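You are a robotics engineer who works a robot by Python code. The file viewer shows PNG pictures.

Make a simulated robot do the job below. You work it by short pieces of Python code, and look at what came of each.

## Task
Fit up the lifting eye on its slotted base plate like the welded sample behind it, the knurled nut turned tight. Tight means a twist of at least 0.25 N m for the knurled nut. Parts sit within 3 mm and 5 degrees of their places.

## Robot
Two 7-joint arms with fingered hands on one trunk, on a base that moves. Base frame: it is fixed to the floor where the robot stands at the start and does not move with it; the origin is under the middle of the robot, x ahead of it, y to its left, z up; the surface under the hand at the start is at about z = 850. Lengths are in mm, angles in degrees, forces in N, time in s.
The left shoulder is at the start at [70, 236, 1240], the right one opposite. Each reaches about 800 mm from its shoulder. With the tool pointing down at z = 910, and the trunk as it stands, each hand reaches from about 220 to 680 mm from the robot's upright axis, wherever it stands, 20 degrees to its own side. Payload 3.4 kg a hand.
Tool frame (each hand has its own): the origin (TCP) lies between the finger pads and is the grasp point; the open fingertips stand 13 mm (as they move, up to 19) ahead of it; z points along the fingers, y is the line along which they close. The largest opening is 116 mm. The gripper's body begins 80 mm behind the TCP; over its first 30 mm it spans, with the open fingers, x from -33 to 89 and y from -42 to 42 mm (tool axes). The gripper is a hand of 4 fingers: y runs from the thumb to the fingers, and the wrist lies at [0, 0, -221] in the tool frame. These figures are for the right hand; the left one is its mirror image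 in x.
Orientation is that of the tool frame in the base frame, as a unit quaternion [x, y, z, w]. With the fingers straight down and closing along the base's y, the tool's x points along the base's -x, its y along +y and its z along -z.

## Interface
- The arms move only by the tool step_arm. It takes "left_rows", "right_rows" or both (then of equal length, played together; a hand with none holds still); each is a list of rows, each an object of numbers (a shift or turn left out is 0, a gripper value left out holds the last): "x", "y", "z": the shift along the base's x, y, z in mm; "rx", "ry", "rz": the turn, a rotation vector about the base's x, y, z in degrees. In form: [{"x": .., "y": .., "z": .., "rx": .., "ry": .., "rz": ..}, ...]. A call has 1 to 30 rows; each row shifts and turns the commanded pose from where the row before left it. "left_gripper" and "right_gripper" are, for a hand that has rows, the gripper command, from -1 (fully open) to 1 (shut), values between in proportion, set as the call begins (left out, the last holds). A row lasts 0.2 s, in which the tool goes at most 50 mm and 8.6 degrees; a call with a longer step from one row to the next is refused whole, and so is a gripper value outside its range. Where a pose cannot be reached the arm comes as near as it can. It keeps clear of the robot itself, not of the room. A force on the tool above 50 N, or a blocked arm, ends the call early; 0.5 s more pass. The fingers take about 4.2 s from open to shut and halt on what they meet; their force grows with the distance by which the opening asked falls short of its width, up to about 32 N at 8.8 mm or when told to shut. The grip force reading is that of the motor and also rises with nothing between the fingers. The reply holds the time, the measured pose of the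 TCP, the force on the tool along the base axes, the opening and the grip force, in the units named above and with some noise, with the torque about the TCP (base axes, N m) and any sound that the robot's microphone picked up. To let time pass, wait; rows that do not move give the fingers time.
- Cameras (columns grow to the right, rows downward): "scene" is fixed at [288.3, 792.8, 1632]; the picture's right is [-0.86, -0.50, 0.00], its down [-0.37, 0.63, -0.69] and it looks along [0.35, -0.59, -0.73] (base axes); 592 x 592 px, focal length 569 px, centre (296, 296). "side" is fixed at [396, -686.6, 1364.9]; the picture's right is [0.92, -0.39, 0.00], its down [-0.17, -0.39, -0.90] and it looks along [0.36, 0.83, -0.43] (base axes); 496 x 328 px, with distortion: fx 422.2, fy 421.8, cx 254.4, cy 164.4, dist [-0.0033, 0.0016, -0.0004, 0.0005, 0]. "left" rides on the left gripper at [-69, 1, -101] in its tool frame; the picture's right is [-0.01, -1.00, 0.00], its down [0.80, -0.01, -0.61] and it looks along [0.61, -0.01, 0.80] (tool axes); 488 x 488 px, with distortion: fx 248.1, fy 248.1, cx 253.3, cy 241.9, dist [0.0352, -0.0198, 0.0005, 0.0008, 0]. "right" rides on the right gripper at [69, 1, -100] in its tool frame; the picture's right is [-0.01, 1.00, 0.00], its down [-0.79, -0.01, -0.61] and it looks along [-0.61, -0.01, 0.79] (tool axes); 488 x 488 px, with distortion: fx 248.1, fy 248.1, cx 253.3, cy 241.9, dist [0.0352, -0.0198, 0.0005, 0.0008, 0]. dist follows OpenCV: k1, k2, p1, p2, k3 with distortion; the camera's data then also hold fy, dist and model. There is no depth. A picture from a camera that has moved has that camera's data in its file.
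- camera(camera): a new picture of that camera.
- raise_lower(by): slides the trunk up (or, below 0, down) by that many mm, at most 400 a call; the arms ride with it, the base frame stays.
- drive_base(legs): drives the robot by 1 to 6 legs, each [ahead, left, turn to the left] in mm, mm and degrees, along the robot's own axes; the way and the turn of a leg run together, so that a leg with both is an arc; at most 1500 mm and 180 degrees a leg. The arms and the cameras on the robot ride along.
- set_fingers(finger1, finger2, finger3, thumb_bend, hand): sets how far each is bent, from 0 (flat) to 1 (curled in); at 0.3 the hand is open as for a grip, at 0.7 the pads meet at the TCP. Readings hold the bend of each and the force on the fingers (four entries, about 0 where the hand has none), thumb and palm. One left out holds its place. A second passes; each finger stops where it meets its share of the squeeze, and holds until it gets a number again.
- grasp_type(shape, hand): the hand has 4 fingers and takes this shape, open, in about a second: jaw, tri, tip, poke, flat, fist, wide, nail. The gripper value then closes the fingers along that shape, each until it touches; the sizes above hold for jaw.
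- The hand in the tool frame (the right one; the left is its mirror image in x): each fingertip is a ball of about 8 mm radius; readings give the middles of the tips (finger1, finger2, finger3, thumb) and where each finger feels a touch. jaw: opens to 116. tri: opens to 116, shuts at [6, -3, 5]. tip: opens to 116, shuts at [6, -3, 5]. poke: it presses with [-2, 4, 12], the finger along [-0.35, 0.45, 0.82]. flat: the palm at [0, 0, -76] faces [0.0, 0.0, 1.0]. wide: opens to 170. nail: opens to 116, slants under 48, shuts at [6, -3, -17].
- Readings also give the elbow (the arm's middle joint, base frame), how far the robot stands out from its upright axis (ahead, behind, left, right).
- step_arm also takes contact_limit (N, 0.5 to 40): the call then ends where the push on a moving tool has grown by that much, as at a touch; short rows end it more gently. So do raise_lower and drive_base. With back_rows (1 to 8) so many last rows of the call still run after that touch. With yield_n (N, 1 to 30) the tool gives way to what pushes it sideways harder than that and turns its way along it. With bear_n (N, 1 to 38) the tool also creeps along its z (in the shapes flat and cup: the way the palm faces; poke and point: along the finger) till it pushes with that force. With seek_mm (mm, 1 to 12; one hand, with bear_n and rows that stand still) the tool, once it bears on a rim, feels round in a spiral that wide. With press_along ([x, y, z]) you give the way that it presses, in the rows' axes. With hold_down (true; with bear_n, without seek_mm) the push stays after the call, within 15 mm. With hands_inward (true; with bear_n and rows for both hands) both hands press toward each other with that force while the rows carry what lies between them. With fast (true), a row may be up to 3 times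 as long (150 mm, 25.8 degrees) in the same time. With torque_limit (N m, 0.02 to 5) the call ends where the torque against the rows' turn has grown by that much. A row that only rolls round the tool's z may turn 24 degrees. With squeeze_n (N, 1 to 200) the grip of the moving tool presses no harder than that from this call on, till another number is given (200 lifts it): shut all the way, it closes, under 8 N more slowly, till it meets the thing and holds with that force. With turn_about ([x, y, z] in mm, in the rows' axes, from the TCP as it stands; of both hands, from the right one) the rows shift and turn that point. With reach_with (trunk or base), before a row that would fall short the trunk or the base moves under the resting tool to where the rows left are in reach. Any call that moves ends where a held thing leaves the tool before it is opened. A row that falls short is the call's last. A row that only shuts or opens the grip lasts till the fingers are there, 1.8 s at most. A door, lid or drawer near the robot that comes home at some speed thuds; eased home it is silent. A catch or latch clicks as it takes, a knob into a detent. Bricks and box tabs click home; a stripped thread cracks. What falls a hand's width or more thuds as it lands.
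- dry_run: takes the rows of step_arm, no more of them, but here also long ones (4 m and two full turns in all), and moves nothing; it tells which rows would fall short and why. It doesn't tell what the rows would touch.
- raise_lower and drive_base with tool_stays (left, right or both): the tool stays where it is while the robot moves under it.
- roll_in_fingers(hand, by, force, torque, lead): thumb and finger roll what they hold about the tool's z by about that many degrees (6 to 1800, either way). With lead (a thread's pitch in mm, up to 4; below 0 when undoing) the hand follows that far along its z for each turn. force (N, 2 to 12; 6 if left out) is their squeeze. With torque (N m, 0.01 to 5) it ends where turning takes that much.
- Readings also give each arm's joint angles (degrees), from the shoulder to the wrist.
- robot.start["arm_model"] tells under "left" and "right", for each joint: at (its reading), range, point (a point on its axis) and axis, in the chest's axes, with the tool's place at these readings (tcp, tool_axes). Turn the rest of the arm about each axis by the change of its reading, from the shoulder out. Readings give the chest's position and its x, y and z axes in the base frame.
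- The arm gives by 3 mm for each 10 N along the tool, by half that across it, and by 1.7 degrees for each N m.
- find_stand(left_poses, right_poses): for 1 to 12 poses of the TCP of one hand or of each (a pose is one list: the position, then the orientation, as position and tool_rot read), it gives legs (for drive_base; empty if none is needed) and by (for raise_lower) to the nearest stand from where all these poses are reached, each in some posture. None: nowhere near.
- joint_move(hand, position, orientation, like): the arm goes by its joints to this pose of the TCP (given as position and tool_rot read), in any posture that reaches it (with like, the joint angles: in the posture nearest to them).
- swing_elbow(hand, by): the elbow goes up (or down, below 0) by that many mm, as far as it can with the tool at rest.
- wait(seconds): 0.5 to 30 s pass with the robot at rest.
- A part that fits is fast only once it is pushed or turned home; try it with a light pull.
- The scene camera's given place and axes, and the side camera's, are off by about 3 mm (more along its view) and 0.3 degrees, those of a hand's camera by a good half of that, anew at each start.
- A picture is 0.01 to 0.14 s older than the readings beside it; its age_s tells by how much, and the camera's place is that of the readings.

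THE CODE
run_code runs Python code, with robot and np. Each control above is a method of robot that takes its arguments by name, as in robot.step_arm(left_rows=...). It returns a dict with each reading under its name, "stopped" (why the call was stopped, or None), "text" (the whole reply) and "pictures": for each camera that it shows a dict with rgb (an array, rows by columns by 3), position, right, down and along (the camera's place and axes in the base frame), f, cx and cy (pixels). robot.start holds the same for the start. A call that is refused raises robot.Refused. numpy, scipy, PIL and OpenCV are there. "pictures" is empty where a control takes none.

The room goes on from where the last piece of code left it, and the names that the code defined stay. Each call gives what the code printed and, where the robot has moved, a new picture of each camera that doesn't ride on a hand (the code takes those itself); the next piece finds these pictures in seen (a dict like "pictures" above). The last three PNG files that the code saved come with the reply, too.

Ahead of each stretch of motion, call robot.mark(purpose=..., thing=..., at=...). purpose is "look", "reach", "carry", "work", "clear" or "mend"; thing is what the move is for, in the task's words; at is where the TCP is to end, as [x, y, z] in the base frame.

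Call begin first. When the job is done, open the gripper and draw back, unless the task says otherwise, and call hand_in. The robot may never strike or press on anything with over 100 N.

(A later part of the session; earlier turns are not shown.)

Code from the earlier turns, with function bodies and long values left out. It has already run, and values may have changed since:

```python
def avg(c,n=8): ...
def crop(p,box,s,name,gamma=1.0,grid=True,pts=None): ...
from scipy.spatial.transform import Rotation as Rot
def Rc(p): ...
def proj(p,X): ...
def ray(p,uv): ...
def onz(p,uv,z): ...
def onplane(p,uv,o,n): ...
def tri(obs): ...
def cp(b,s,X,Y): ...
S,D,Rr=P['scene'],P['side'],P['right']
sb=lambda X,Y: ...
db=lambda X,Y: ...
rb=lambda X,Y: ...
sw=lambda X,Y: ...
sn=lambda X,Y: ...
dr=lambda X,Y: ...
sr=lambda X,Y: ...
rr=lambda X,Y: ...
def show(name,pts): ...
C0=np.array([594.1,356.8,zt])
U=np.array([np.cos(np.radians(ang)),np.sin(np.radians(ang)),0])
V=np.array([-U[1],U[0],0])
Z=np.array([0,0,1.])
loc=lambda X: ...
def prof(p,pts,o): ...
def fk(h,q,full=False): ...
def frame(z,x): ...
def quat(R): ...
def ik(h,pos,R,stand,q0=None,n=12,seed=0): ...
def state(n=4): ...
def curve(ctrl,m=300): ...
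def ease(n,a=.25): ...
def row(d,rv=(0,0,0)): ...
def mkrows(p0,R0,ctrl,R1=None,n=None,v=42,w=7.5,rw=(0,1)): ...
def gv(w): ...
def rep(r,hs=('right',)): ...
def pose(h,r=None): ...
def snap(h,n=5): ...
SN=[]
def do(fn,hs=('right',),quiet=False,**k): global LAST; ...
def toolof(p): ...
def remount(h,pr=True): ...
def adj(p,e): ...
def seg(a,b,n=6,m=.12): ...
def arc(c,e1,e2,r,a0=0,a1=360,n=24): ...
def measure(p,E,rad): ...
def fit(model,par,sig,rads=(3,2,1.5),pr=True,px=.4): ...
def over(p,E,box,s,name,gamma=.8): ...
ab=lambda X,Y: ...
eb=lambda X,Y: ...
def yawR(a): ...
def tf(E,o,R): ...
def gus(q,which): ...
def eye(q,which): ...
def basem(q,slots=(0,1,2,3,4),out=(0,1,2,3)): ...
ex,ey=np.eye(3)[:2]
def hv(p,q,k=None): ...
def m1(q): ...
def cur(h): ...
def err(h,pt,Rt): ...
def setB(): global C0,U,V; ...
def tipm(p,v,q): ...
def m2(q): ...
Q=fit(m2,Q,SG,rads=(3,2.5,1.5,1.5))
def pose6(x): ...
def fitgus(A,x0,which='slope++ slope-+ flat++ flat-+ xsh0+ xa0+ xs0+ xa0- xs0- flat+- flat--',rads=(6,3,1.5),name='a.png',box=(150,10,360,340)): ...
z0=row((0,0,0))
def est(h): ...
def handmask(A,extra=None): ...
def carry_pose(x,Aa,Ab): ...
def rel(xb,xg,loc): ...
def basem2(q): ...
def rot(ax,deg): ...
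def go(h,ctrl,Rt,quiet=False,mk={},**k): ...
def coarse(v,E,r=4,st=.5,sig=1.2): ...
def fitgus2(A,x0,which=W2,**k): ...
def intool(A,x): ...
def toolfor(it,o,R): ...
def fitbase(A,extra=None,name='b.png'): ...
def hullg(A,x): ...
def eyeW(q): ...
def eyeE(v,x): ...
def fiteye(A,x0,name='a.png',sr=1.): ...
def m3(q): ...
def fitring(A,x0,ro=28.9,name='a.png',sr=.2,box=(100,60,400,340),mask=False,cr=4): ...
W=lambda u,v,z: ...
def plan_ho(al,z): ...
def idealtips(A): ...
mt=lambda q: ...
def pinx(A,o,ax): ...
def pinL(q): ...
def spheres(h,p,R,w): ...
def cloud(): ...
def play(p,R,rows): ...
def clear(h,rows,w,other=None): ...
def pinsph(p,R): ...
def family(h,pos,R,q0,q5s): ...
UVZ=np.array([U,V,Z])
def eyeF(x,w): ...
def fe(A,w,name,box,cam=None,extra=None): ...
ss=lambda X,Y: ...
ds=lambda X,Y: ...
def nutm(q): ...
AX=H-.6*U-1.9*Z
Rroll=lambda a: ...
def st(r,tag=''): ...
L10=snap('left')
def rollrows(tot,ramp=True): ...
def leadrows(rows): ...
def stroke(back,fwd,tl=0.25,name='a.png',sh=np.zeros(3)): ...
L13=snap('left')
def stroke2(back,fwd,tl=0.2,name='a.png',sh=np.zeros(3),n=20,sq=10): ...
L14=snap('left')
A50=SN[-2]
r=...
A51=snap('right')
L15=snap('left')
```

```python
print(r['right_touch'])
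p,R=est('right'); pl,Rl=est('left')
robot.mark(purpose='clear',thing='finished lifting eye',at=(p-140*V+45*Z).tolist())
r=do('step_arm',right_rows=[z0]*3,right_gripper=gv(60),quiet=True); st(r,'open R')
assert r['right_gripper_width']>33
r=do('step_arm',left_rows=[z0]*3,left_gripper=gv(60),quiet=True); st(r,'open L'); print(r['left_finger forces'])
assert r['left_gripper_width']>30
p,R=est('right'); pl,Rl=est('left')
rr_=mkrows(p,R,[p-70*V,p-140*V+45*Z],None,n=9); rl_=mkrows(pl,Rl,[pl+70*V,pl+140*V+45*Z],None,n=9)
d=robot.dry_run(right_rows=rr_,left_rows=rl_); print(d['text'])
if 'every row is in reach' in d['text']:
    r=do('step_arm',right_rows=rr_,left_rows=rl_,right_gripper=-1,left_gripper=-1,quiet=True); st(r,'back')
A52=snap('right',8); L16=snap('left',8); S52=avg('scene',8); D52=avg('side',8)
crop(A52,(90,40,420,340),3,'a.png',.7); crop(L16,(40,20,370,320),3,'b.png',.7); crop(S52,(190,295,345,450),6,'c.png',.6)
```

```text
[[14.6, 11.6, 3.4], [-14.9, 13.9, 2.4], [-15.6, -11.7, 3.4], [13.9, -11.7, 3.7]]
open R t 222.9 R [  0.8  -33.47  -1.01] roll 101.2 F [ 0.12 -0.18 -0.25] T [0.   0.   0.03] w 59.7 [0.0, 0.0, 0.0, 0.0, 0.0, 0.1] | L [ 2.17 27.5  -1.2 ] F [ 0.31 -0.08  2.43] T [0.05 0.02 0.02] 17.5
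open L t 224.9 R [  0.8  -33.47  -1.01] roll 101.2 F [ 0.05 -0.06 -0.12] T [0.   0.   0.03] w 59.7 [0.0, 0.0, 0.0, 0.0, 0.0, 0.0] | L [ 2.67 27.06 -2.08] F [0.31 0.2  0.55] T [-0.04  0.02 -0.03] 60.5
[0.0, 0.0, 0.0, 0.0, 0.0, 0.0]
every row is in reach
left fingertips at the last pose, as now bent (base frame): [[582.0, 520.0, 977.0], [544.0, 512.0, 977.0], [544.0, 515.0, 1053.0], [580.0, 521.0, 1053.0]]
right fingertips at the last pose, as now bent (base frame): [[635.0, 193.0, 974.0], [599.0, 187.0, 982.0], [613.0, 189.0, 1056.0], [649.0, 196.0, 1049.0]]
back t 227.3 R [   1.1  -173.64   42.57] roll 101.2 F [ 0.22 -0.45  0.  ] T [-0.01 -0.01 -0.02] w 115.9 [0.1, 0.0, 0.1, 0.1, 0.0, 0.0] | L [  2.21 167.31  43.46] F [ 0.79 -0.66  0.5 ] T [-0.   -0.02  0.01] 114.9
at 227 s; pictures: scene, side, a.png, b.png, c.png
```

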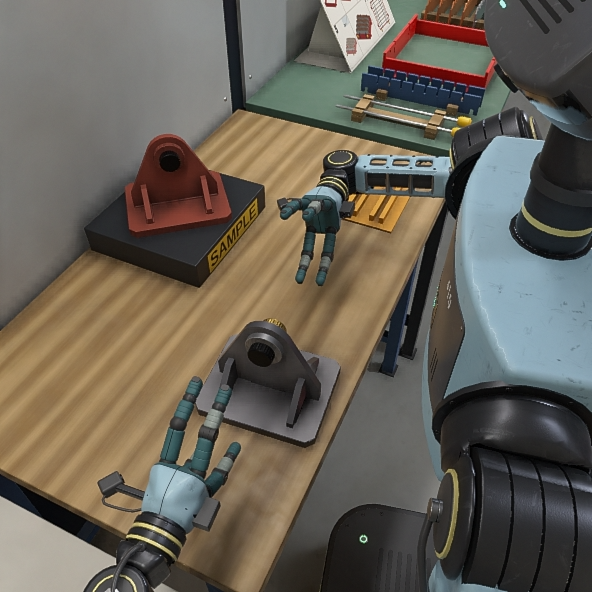

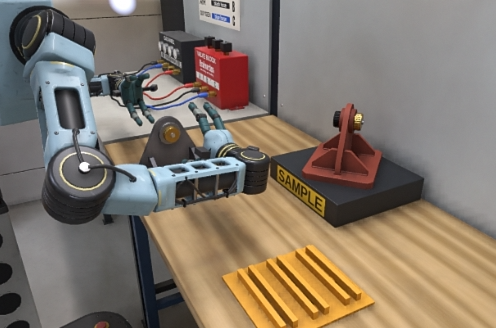

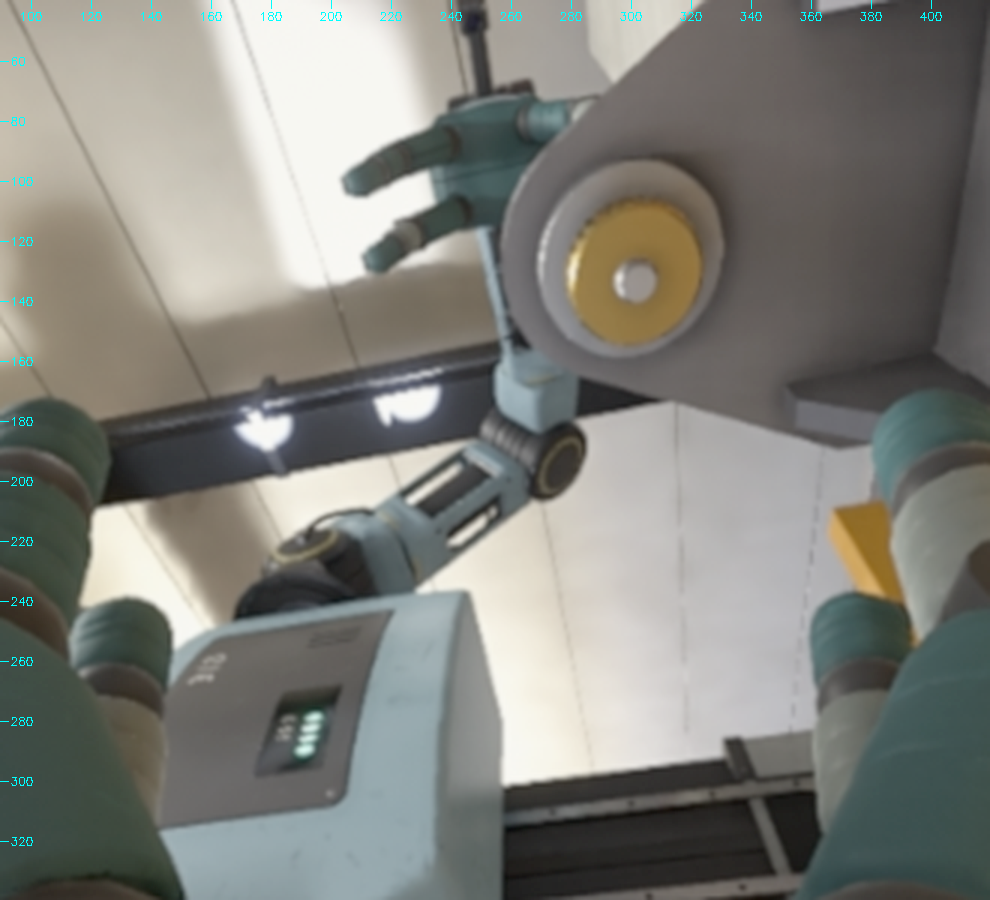

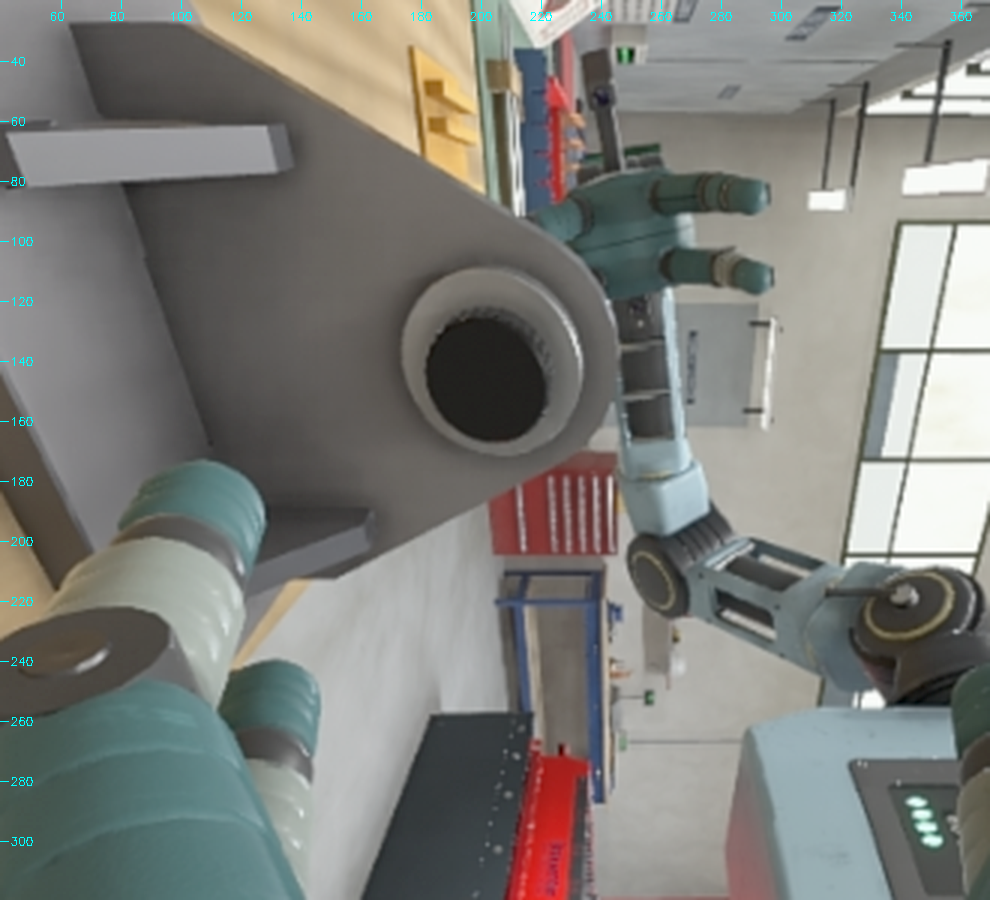

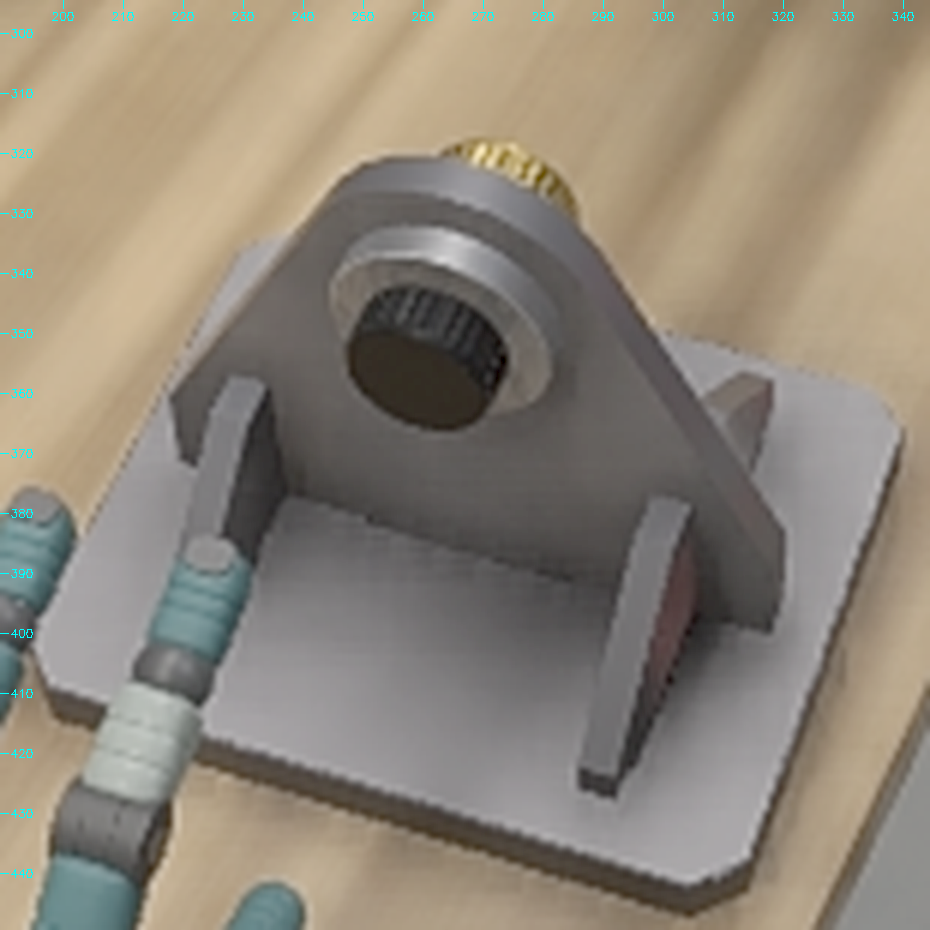

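```python
handmask(A52); handmask(L16)
def m4(q):
    a=adj(hv(A52,Q),q['ea']); l=adj(hv(L16,Q),q['el']); s=adj(adj(S52,Q['eS']),q['es'])
    B=lambda *k:tf(basem(Q,*k),C0,yawR(Q['B'][3]))
    G=lambda i,w:tf(gus(Q,w),C0+q[i][0]*U+q[i][1]*V+q[i][3]*Z,yawR(Q['B'][3]+q[i][2]))
    o,R=pose6(q['x']); Ey=lambda w:tf(eye(Q,w),o,R)
    C=lambda k,r_,*a_:tf(arc(q[k],ey,Z,r_,*a_,n=28),o,R)
    return [(a,np.vstack([Ey([('slope',-1,-1),('slope',-1,1),('top',-1,35,90)]),C('ring2',28.9),C('nut',19.6,-150,30),G('gn','slope+- slope-- xa0-'),G('gf','slope+- slope-- xa0-'),B((),(3,))])),
      (l,np.vstack([Ey([('slope',1,-1),('slope',1,1),('top',1,35,70),('end',1,-1)]),C('ring1',28.9,-150,30),C('head',18.5,-150,30),G('gn','slope++ slope-+ xa0+'),G('gf','slope++ slope-+ xa0+ xsh0+'),B((),(1,))])),
      (s,np.vstack([B((),(1,2)),Ey([('slope',1,-1),('slope',-1,1),('slope',1,1),('end',1,-1),('end',-1,1),('top',1,40,130),('top',-1,40,120)]),C('ring1',28.9),C('head',18.5),G('gn','slope++ slope-+ xsh0+ xa0+')]))]
q=dict(ea=np.zeros(6),el=np.zeros(6),es=np.zeros(6),x=np.r_[AX-1.5*V,0,0,100.75],gn=np.array([-58,0,0,52.5]),gf=np.array([58,0,0,52.5]),ring1=np.array([16.,0,-.5]),ring2=np.array([-16.,0,-.5]),head=np.array([31.5,0,0]),nut=np.array([-31.5,0,0]))
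q=fit(m4,q,dict(ea=[2,2,2,.3,.3,.3],el=[2,2,2,.3,.3,.3],es=[2,2,2,.05,.05,.2],x=[3,3,3,2,2,2],gn=[2,2,2,2],gf=[2,2,2,2],ring1=3,ring2=3,head=3,nut=3),rads=(3,2,1.5,1.2))
o,R=pose6(q['x']); Rb=yawR(Q['B'][3]); print('hole',Rb.T@(o-C0),'foot',Rb.T@(o+R@[0,0,-106]-C0),'tilt',Rot.from_matrix(Rb.T@R@yawR(-90)).as_rotvec(degrees=True))
M=m4(q); over(*M[0],(230,0,488,240),4,'a.png',.7); over(*M[1],(0,10,270,240),4,'b.png',.7)
crop(np.clip(np.abs(S52['rgb'].astype(int)-S['rgb'].astype(int))*3,0,255).astype(np.uint8),(0,90,470,592),2,'c.png',grid=False)
```

```text
median res px 0.09569679927772615
  ea [ 0.16  0.36 -0.29  0.05 -0.19 -0.12] +- [1.22 1.12 0.87 0.22 0.25 0.21]
  el [ 0.65  1.3   0.8   0.02 -0.16  0.37] +- [1.12 0.99 0.75 0.2  0.22 0.19]
  es [-0.42 -0.16  2.46 -0.01  0.02  0.1 ] +- [0.83 0.79 1.48 0.05 0.05 0.14]
  x [591.81 356.32 973.07  -0.56   0.31 100.61] +- [0.42 0.46 0.53 0.26 0.2  0.25]
  gn [-57.88  -0.9   -0.14  52.84] +- [0.32 0.55 0.27 0.61]
  gf [58.33 -1.66  0.75 53.1 ] +- [0.35 0.51 0.24 0.35]
  ring1 [16.05  0.   -0.52] +- [0.38 0.23 0.3 ]
  ring2 [-20.71  -1.1   -3.41] +- [1.14 0.35 0.31]
  head [31.05  0.08 -0.44] +- [0.32 0.22 0.33]
  nut [-35.52  -0.76  -2.76] +- [2.   0.7  0.48]
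hole [ -0.04  -0.28 105.47] foot [ 0.14 -1.3  -0.53] tilt [-0.55 -0.1  -0.14]
at 227 s; pictures: a.png, b.png, c.png
```

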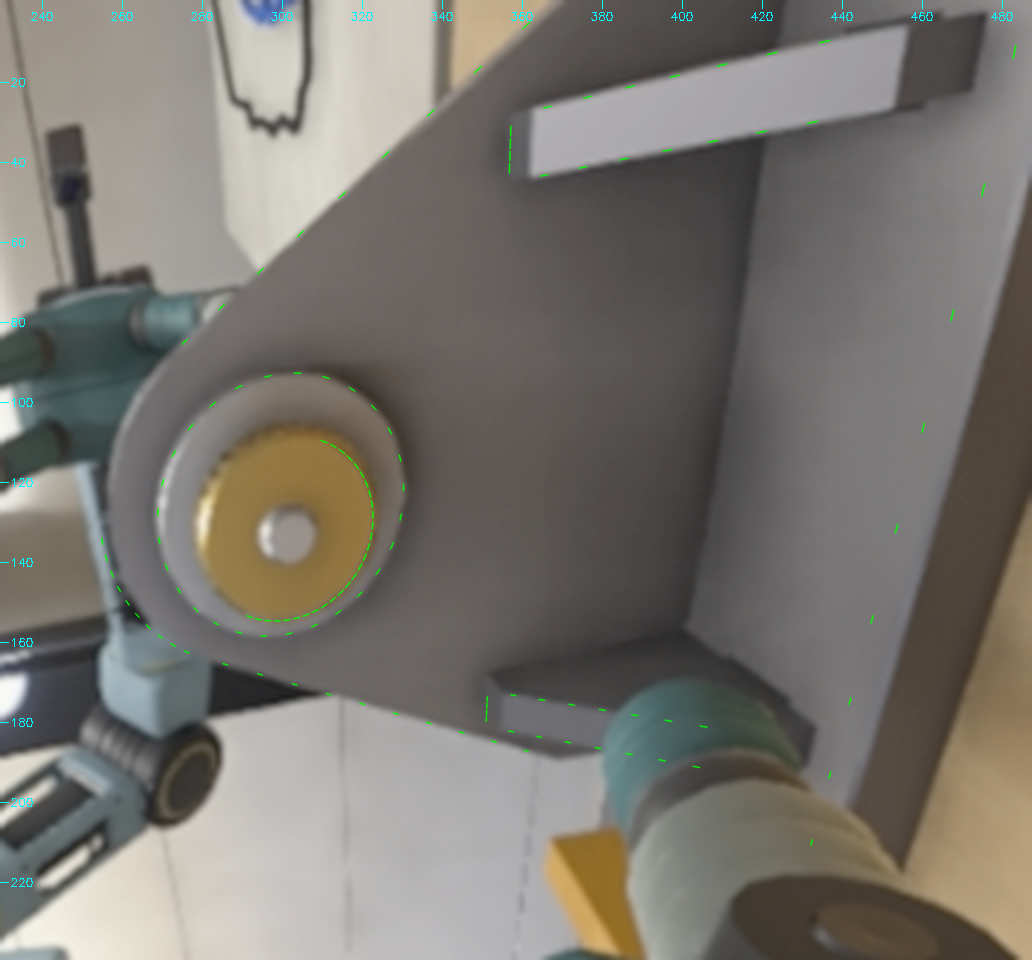

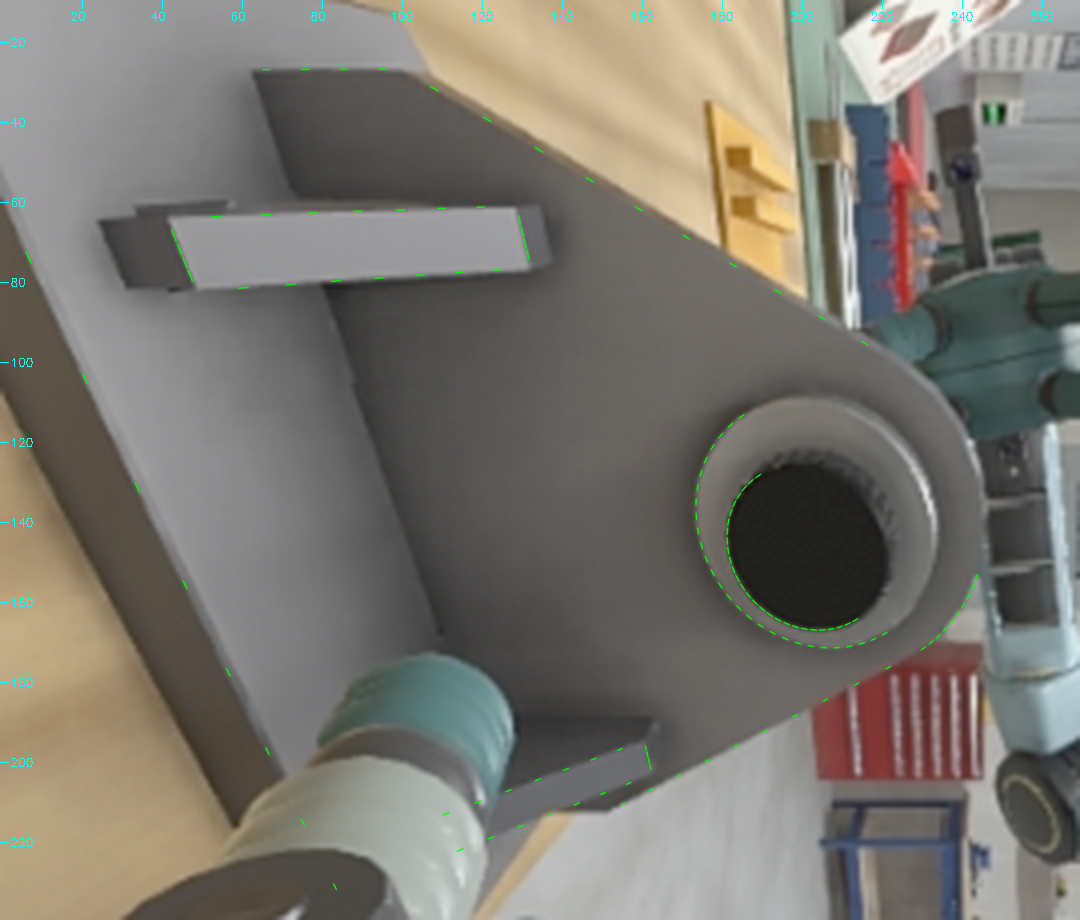

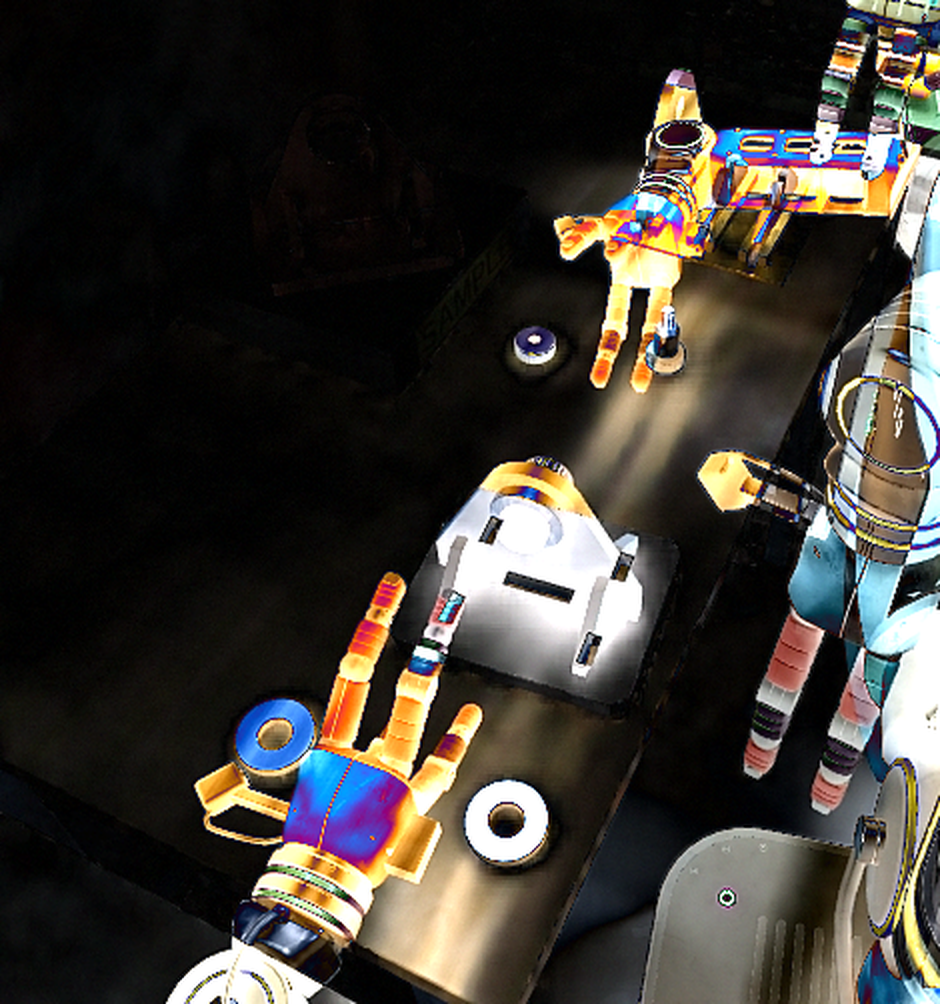

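```python
q.update(ring2=np.array([-16.,0,-.5]),nut=np.array([-31.5,0,0]),ea=np.zeros(6))
v,E=m4(q)[0]; T=coarse(v,E,r=7); q['ea'][:3]=-Rc(v)@T; print(q['ea'])
q=fit(m4,q,dict(ea=[2,2,2,.5,.5,.5],el=[2,2,2,.3,.3,.3],es=[2,2,2,.05,.05,.2],x=[3,3,3,2,2,2],gn=[2,2,2,2],gf=[2,2,2,2],ring1=3,ring2=3,head=3,nut=3),rads=(5,3,1.5,1.2))
o,R=pose6(q['x']); print('hole',Rb.T@(o-C0),'foot',Rb.T@(o+R@[0,0,-106]-C0),'tilt',Rot.from_matrix(Rb.T@R@yawR(-90)).as_rotvec(degrees=True))
over(*m4(q)[0],(230,0,488,240),4,'a.png',.7)
```

```text
[-3.5 -1.5  3.   0.   0.   0. ]
median res px 0.11330030689510205
  ea [-2.56 -2.17  4.43 -0.03 -0.26 -0.04] +- [1.49 1.3  0.86 0.25 0.28 0.24]
  el [ 2.16  2.69  1.21  0.23 -0.4   0.34] +- [1.18 1.   0.75 0.21 0.24 0.18]
  es [-0.29 -0.55  0.08 -0.01  0.02  0.25] +- [0.82 0.79 1.54 0.05 0.05 0.15]
  x [592.37 356.86 974.93  -0.76   0.76 100.61] +- [0.37 0.38 0.47 0.27 0.2  0.25]
  gn [-58.    -0.23  -0.23  53.47] +- [0.32 0.33 0.27 0.31]
  gf [57.81 -1.12  0.49 53.58] +- [0.34 0.36 0.19 0.25]
  ring1 [15.81  0.96 -1.89] +- [0.35 0.2  0.33]
  ring2 [-16.06   0.25  -2.24] +- [0.95 0.33 0.26]
  head [30.86  1.11 -1.64] +- [0.33 0.21 0.35]
  nut [-56.18  -5.81   2.88] +- [1.81 0.75 0.51]
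hole [  0.61   0.14 107.33] foot [ 0.45 -1.59  1.34] tilt [-0.94  0.09 -0.13]
at 227 s; pictures: a.png
```

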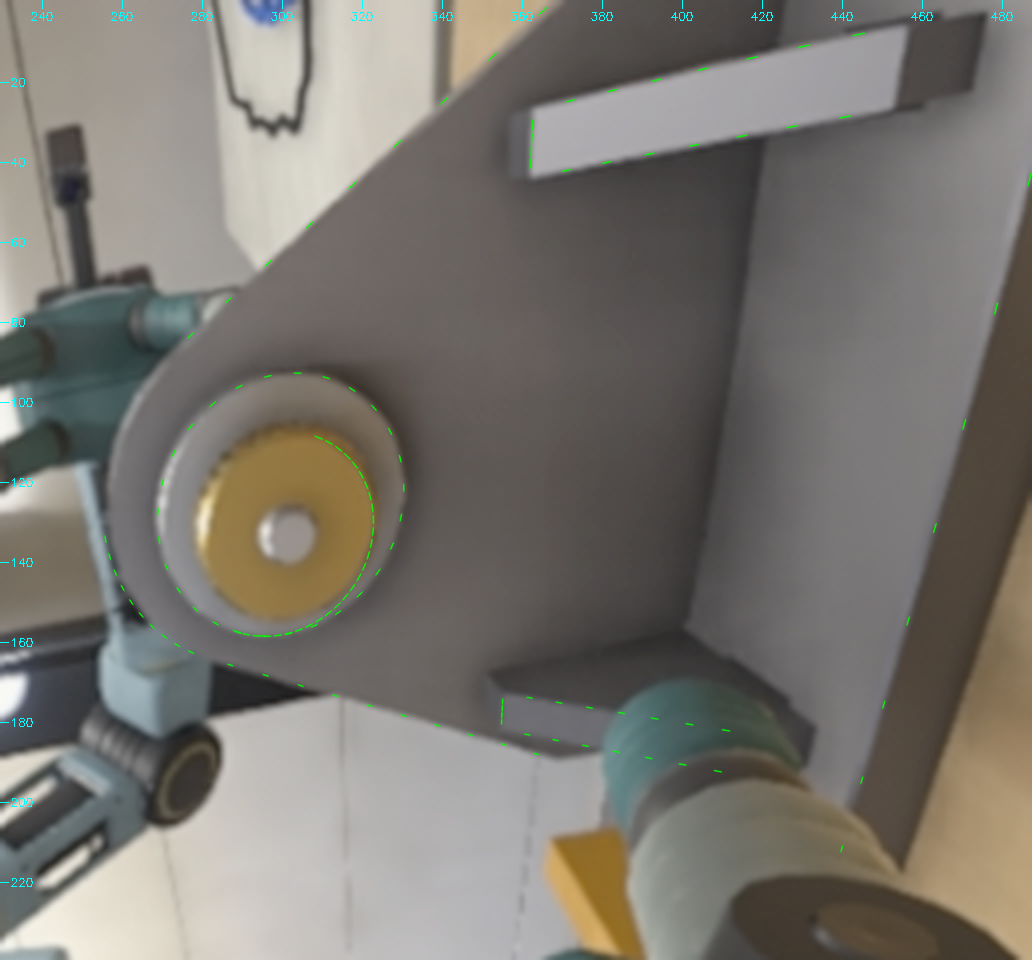

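```python
M=m4(q); c=q['ring2']+[0,0,.4]
def nutE(d,r_,a0,a1): return tf(arc(c+[-d,0,0],ey,Z,r_,a0,a1,n=30),o,R)
over(M[0][0],np.vstack([nutE(15.4,19.3,0,360),nutE(20,5,0,360)]),(262,85,340,165),11,'a.png',.7)
over(M[2][0],nutE(14.6,20.4,50,170),(245,305,300,350),16,'b.png',.7)
```

```text
at 227 s; pictures: a.png, b.png
```

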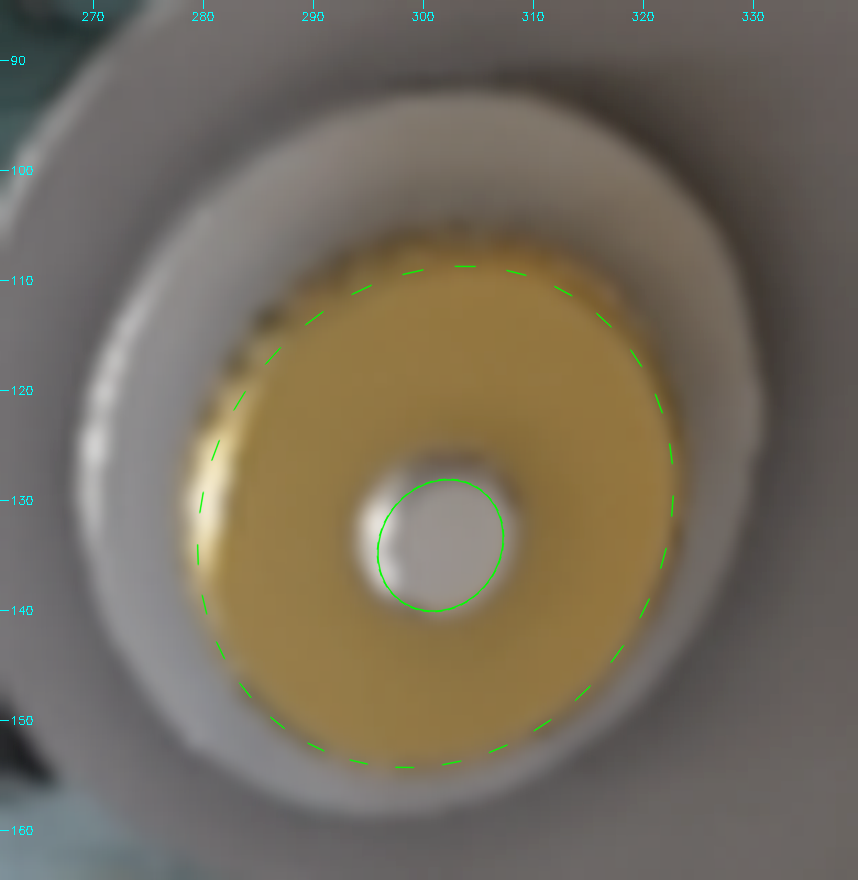

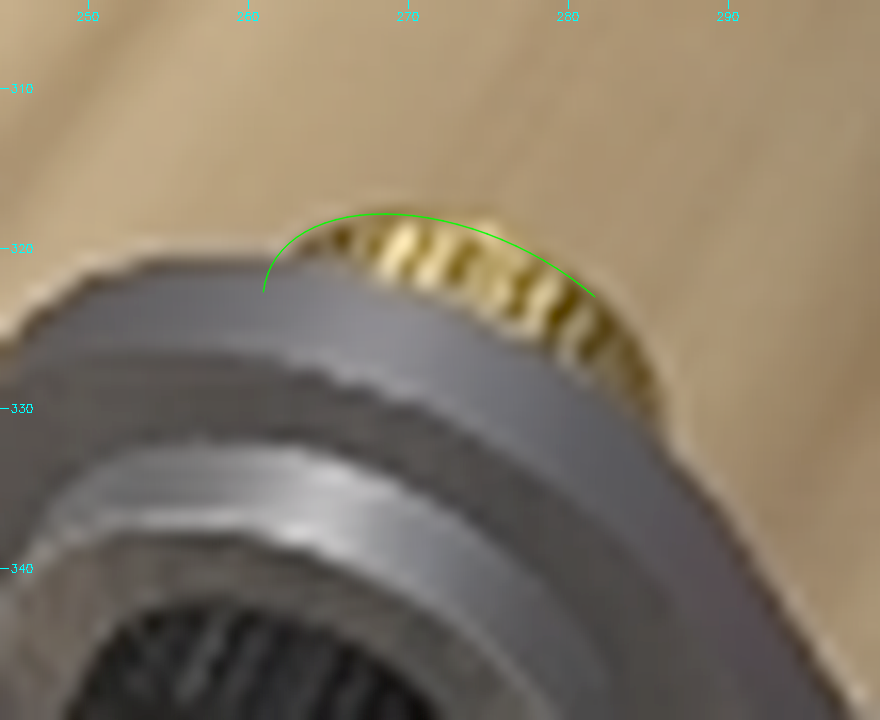

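Request:
hand_in()

```text
Handed in.
```

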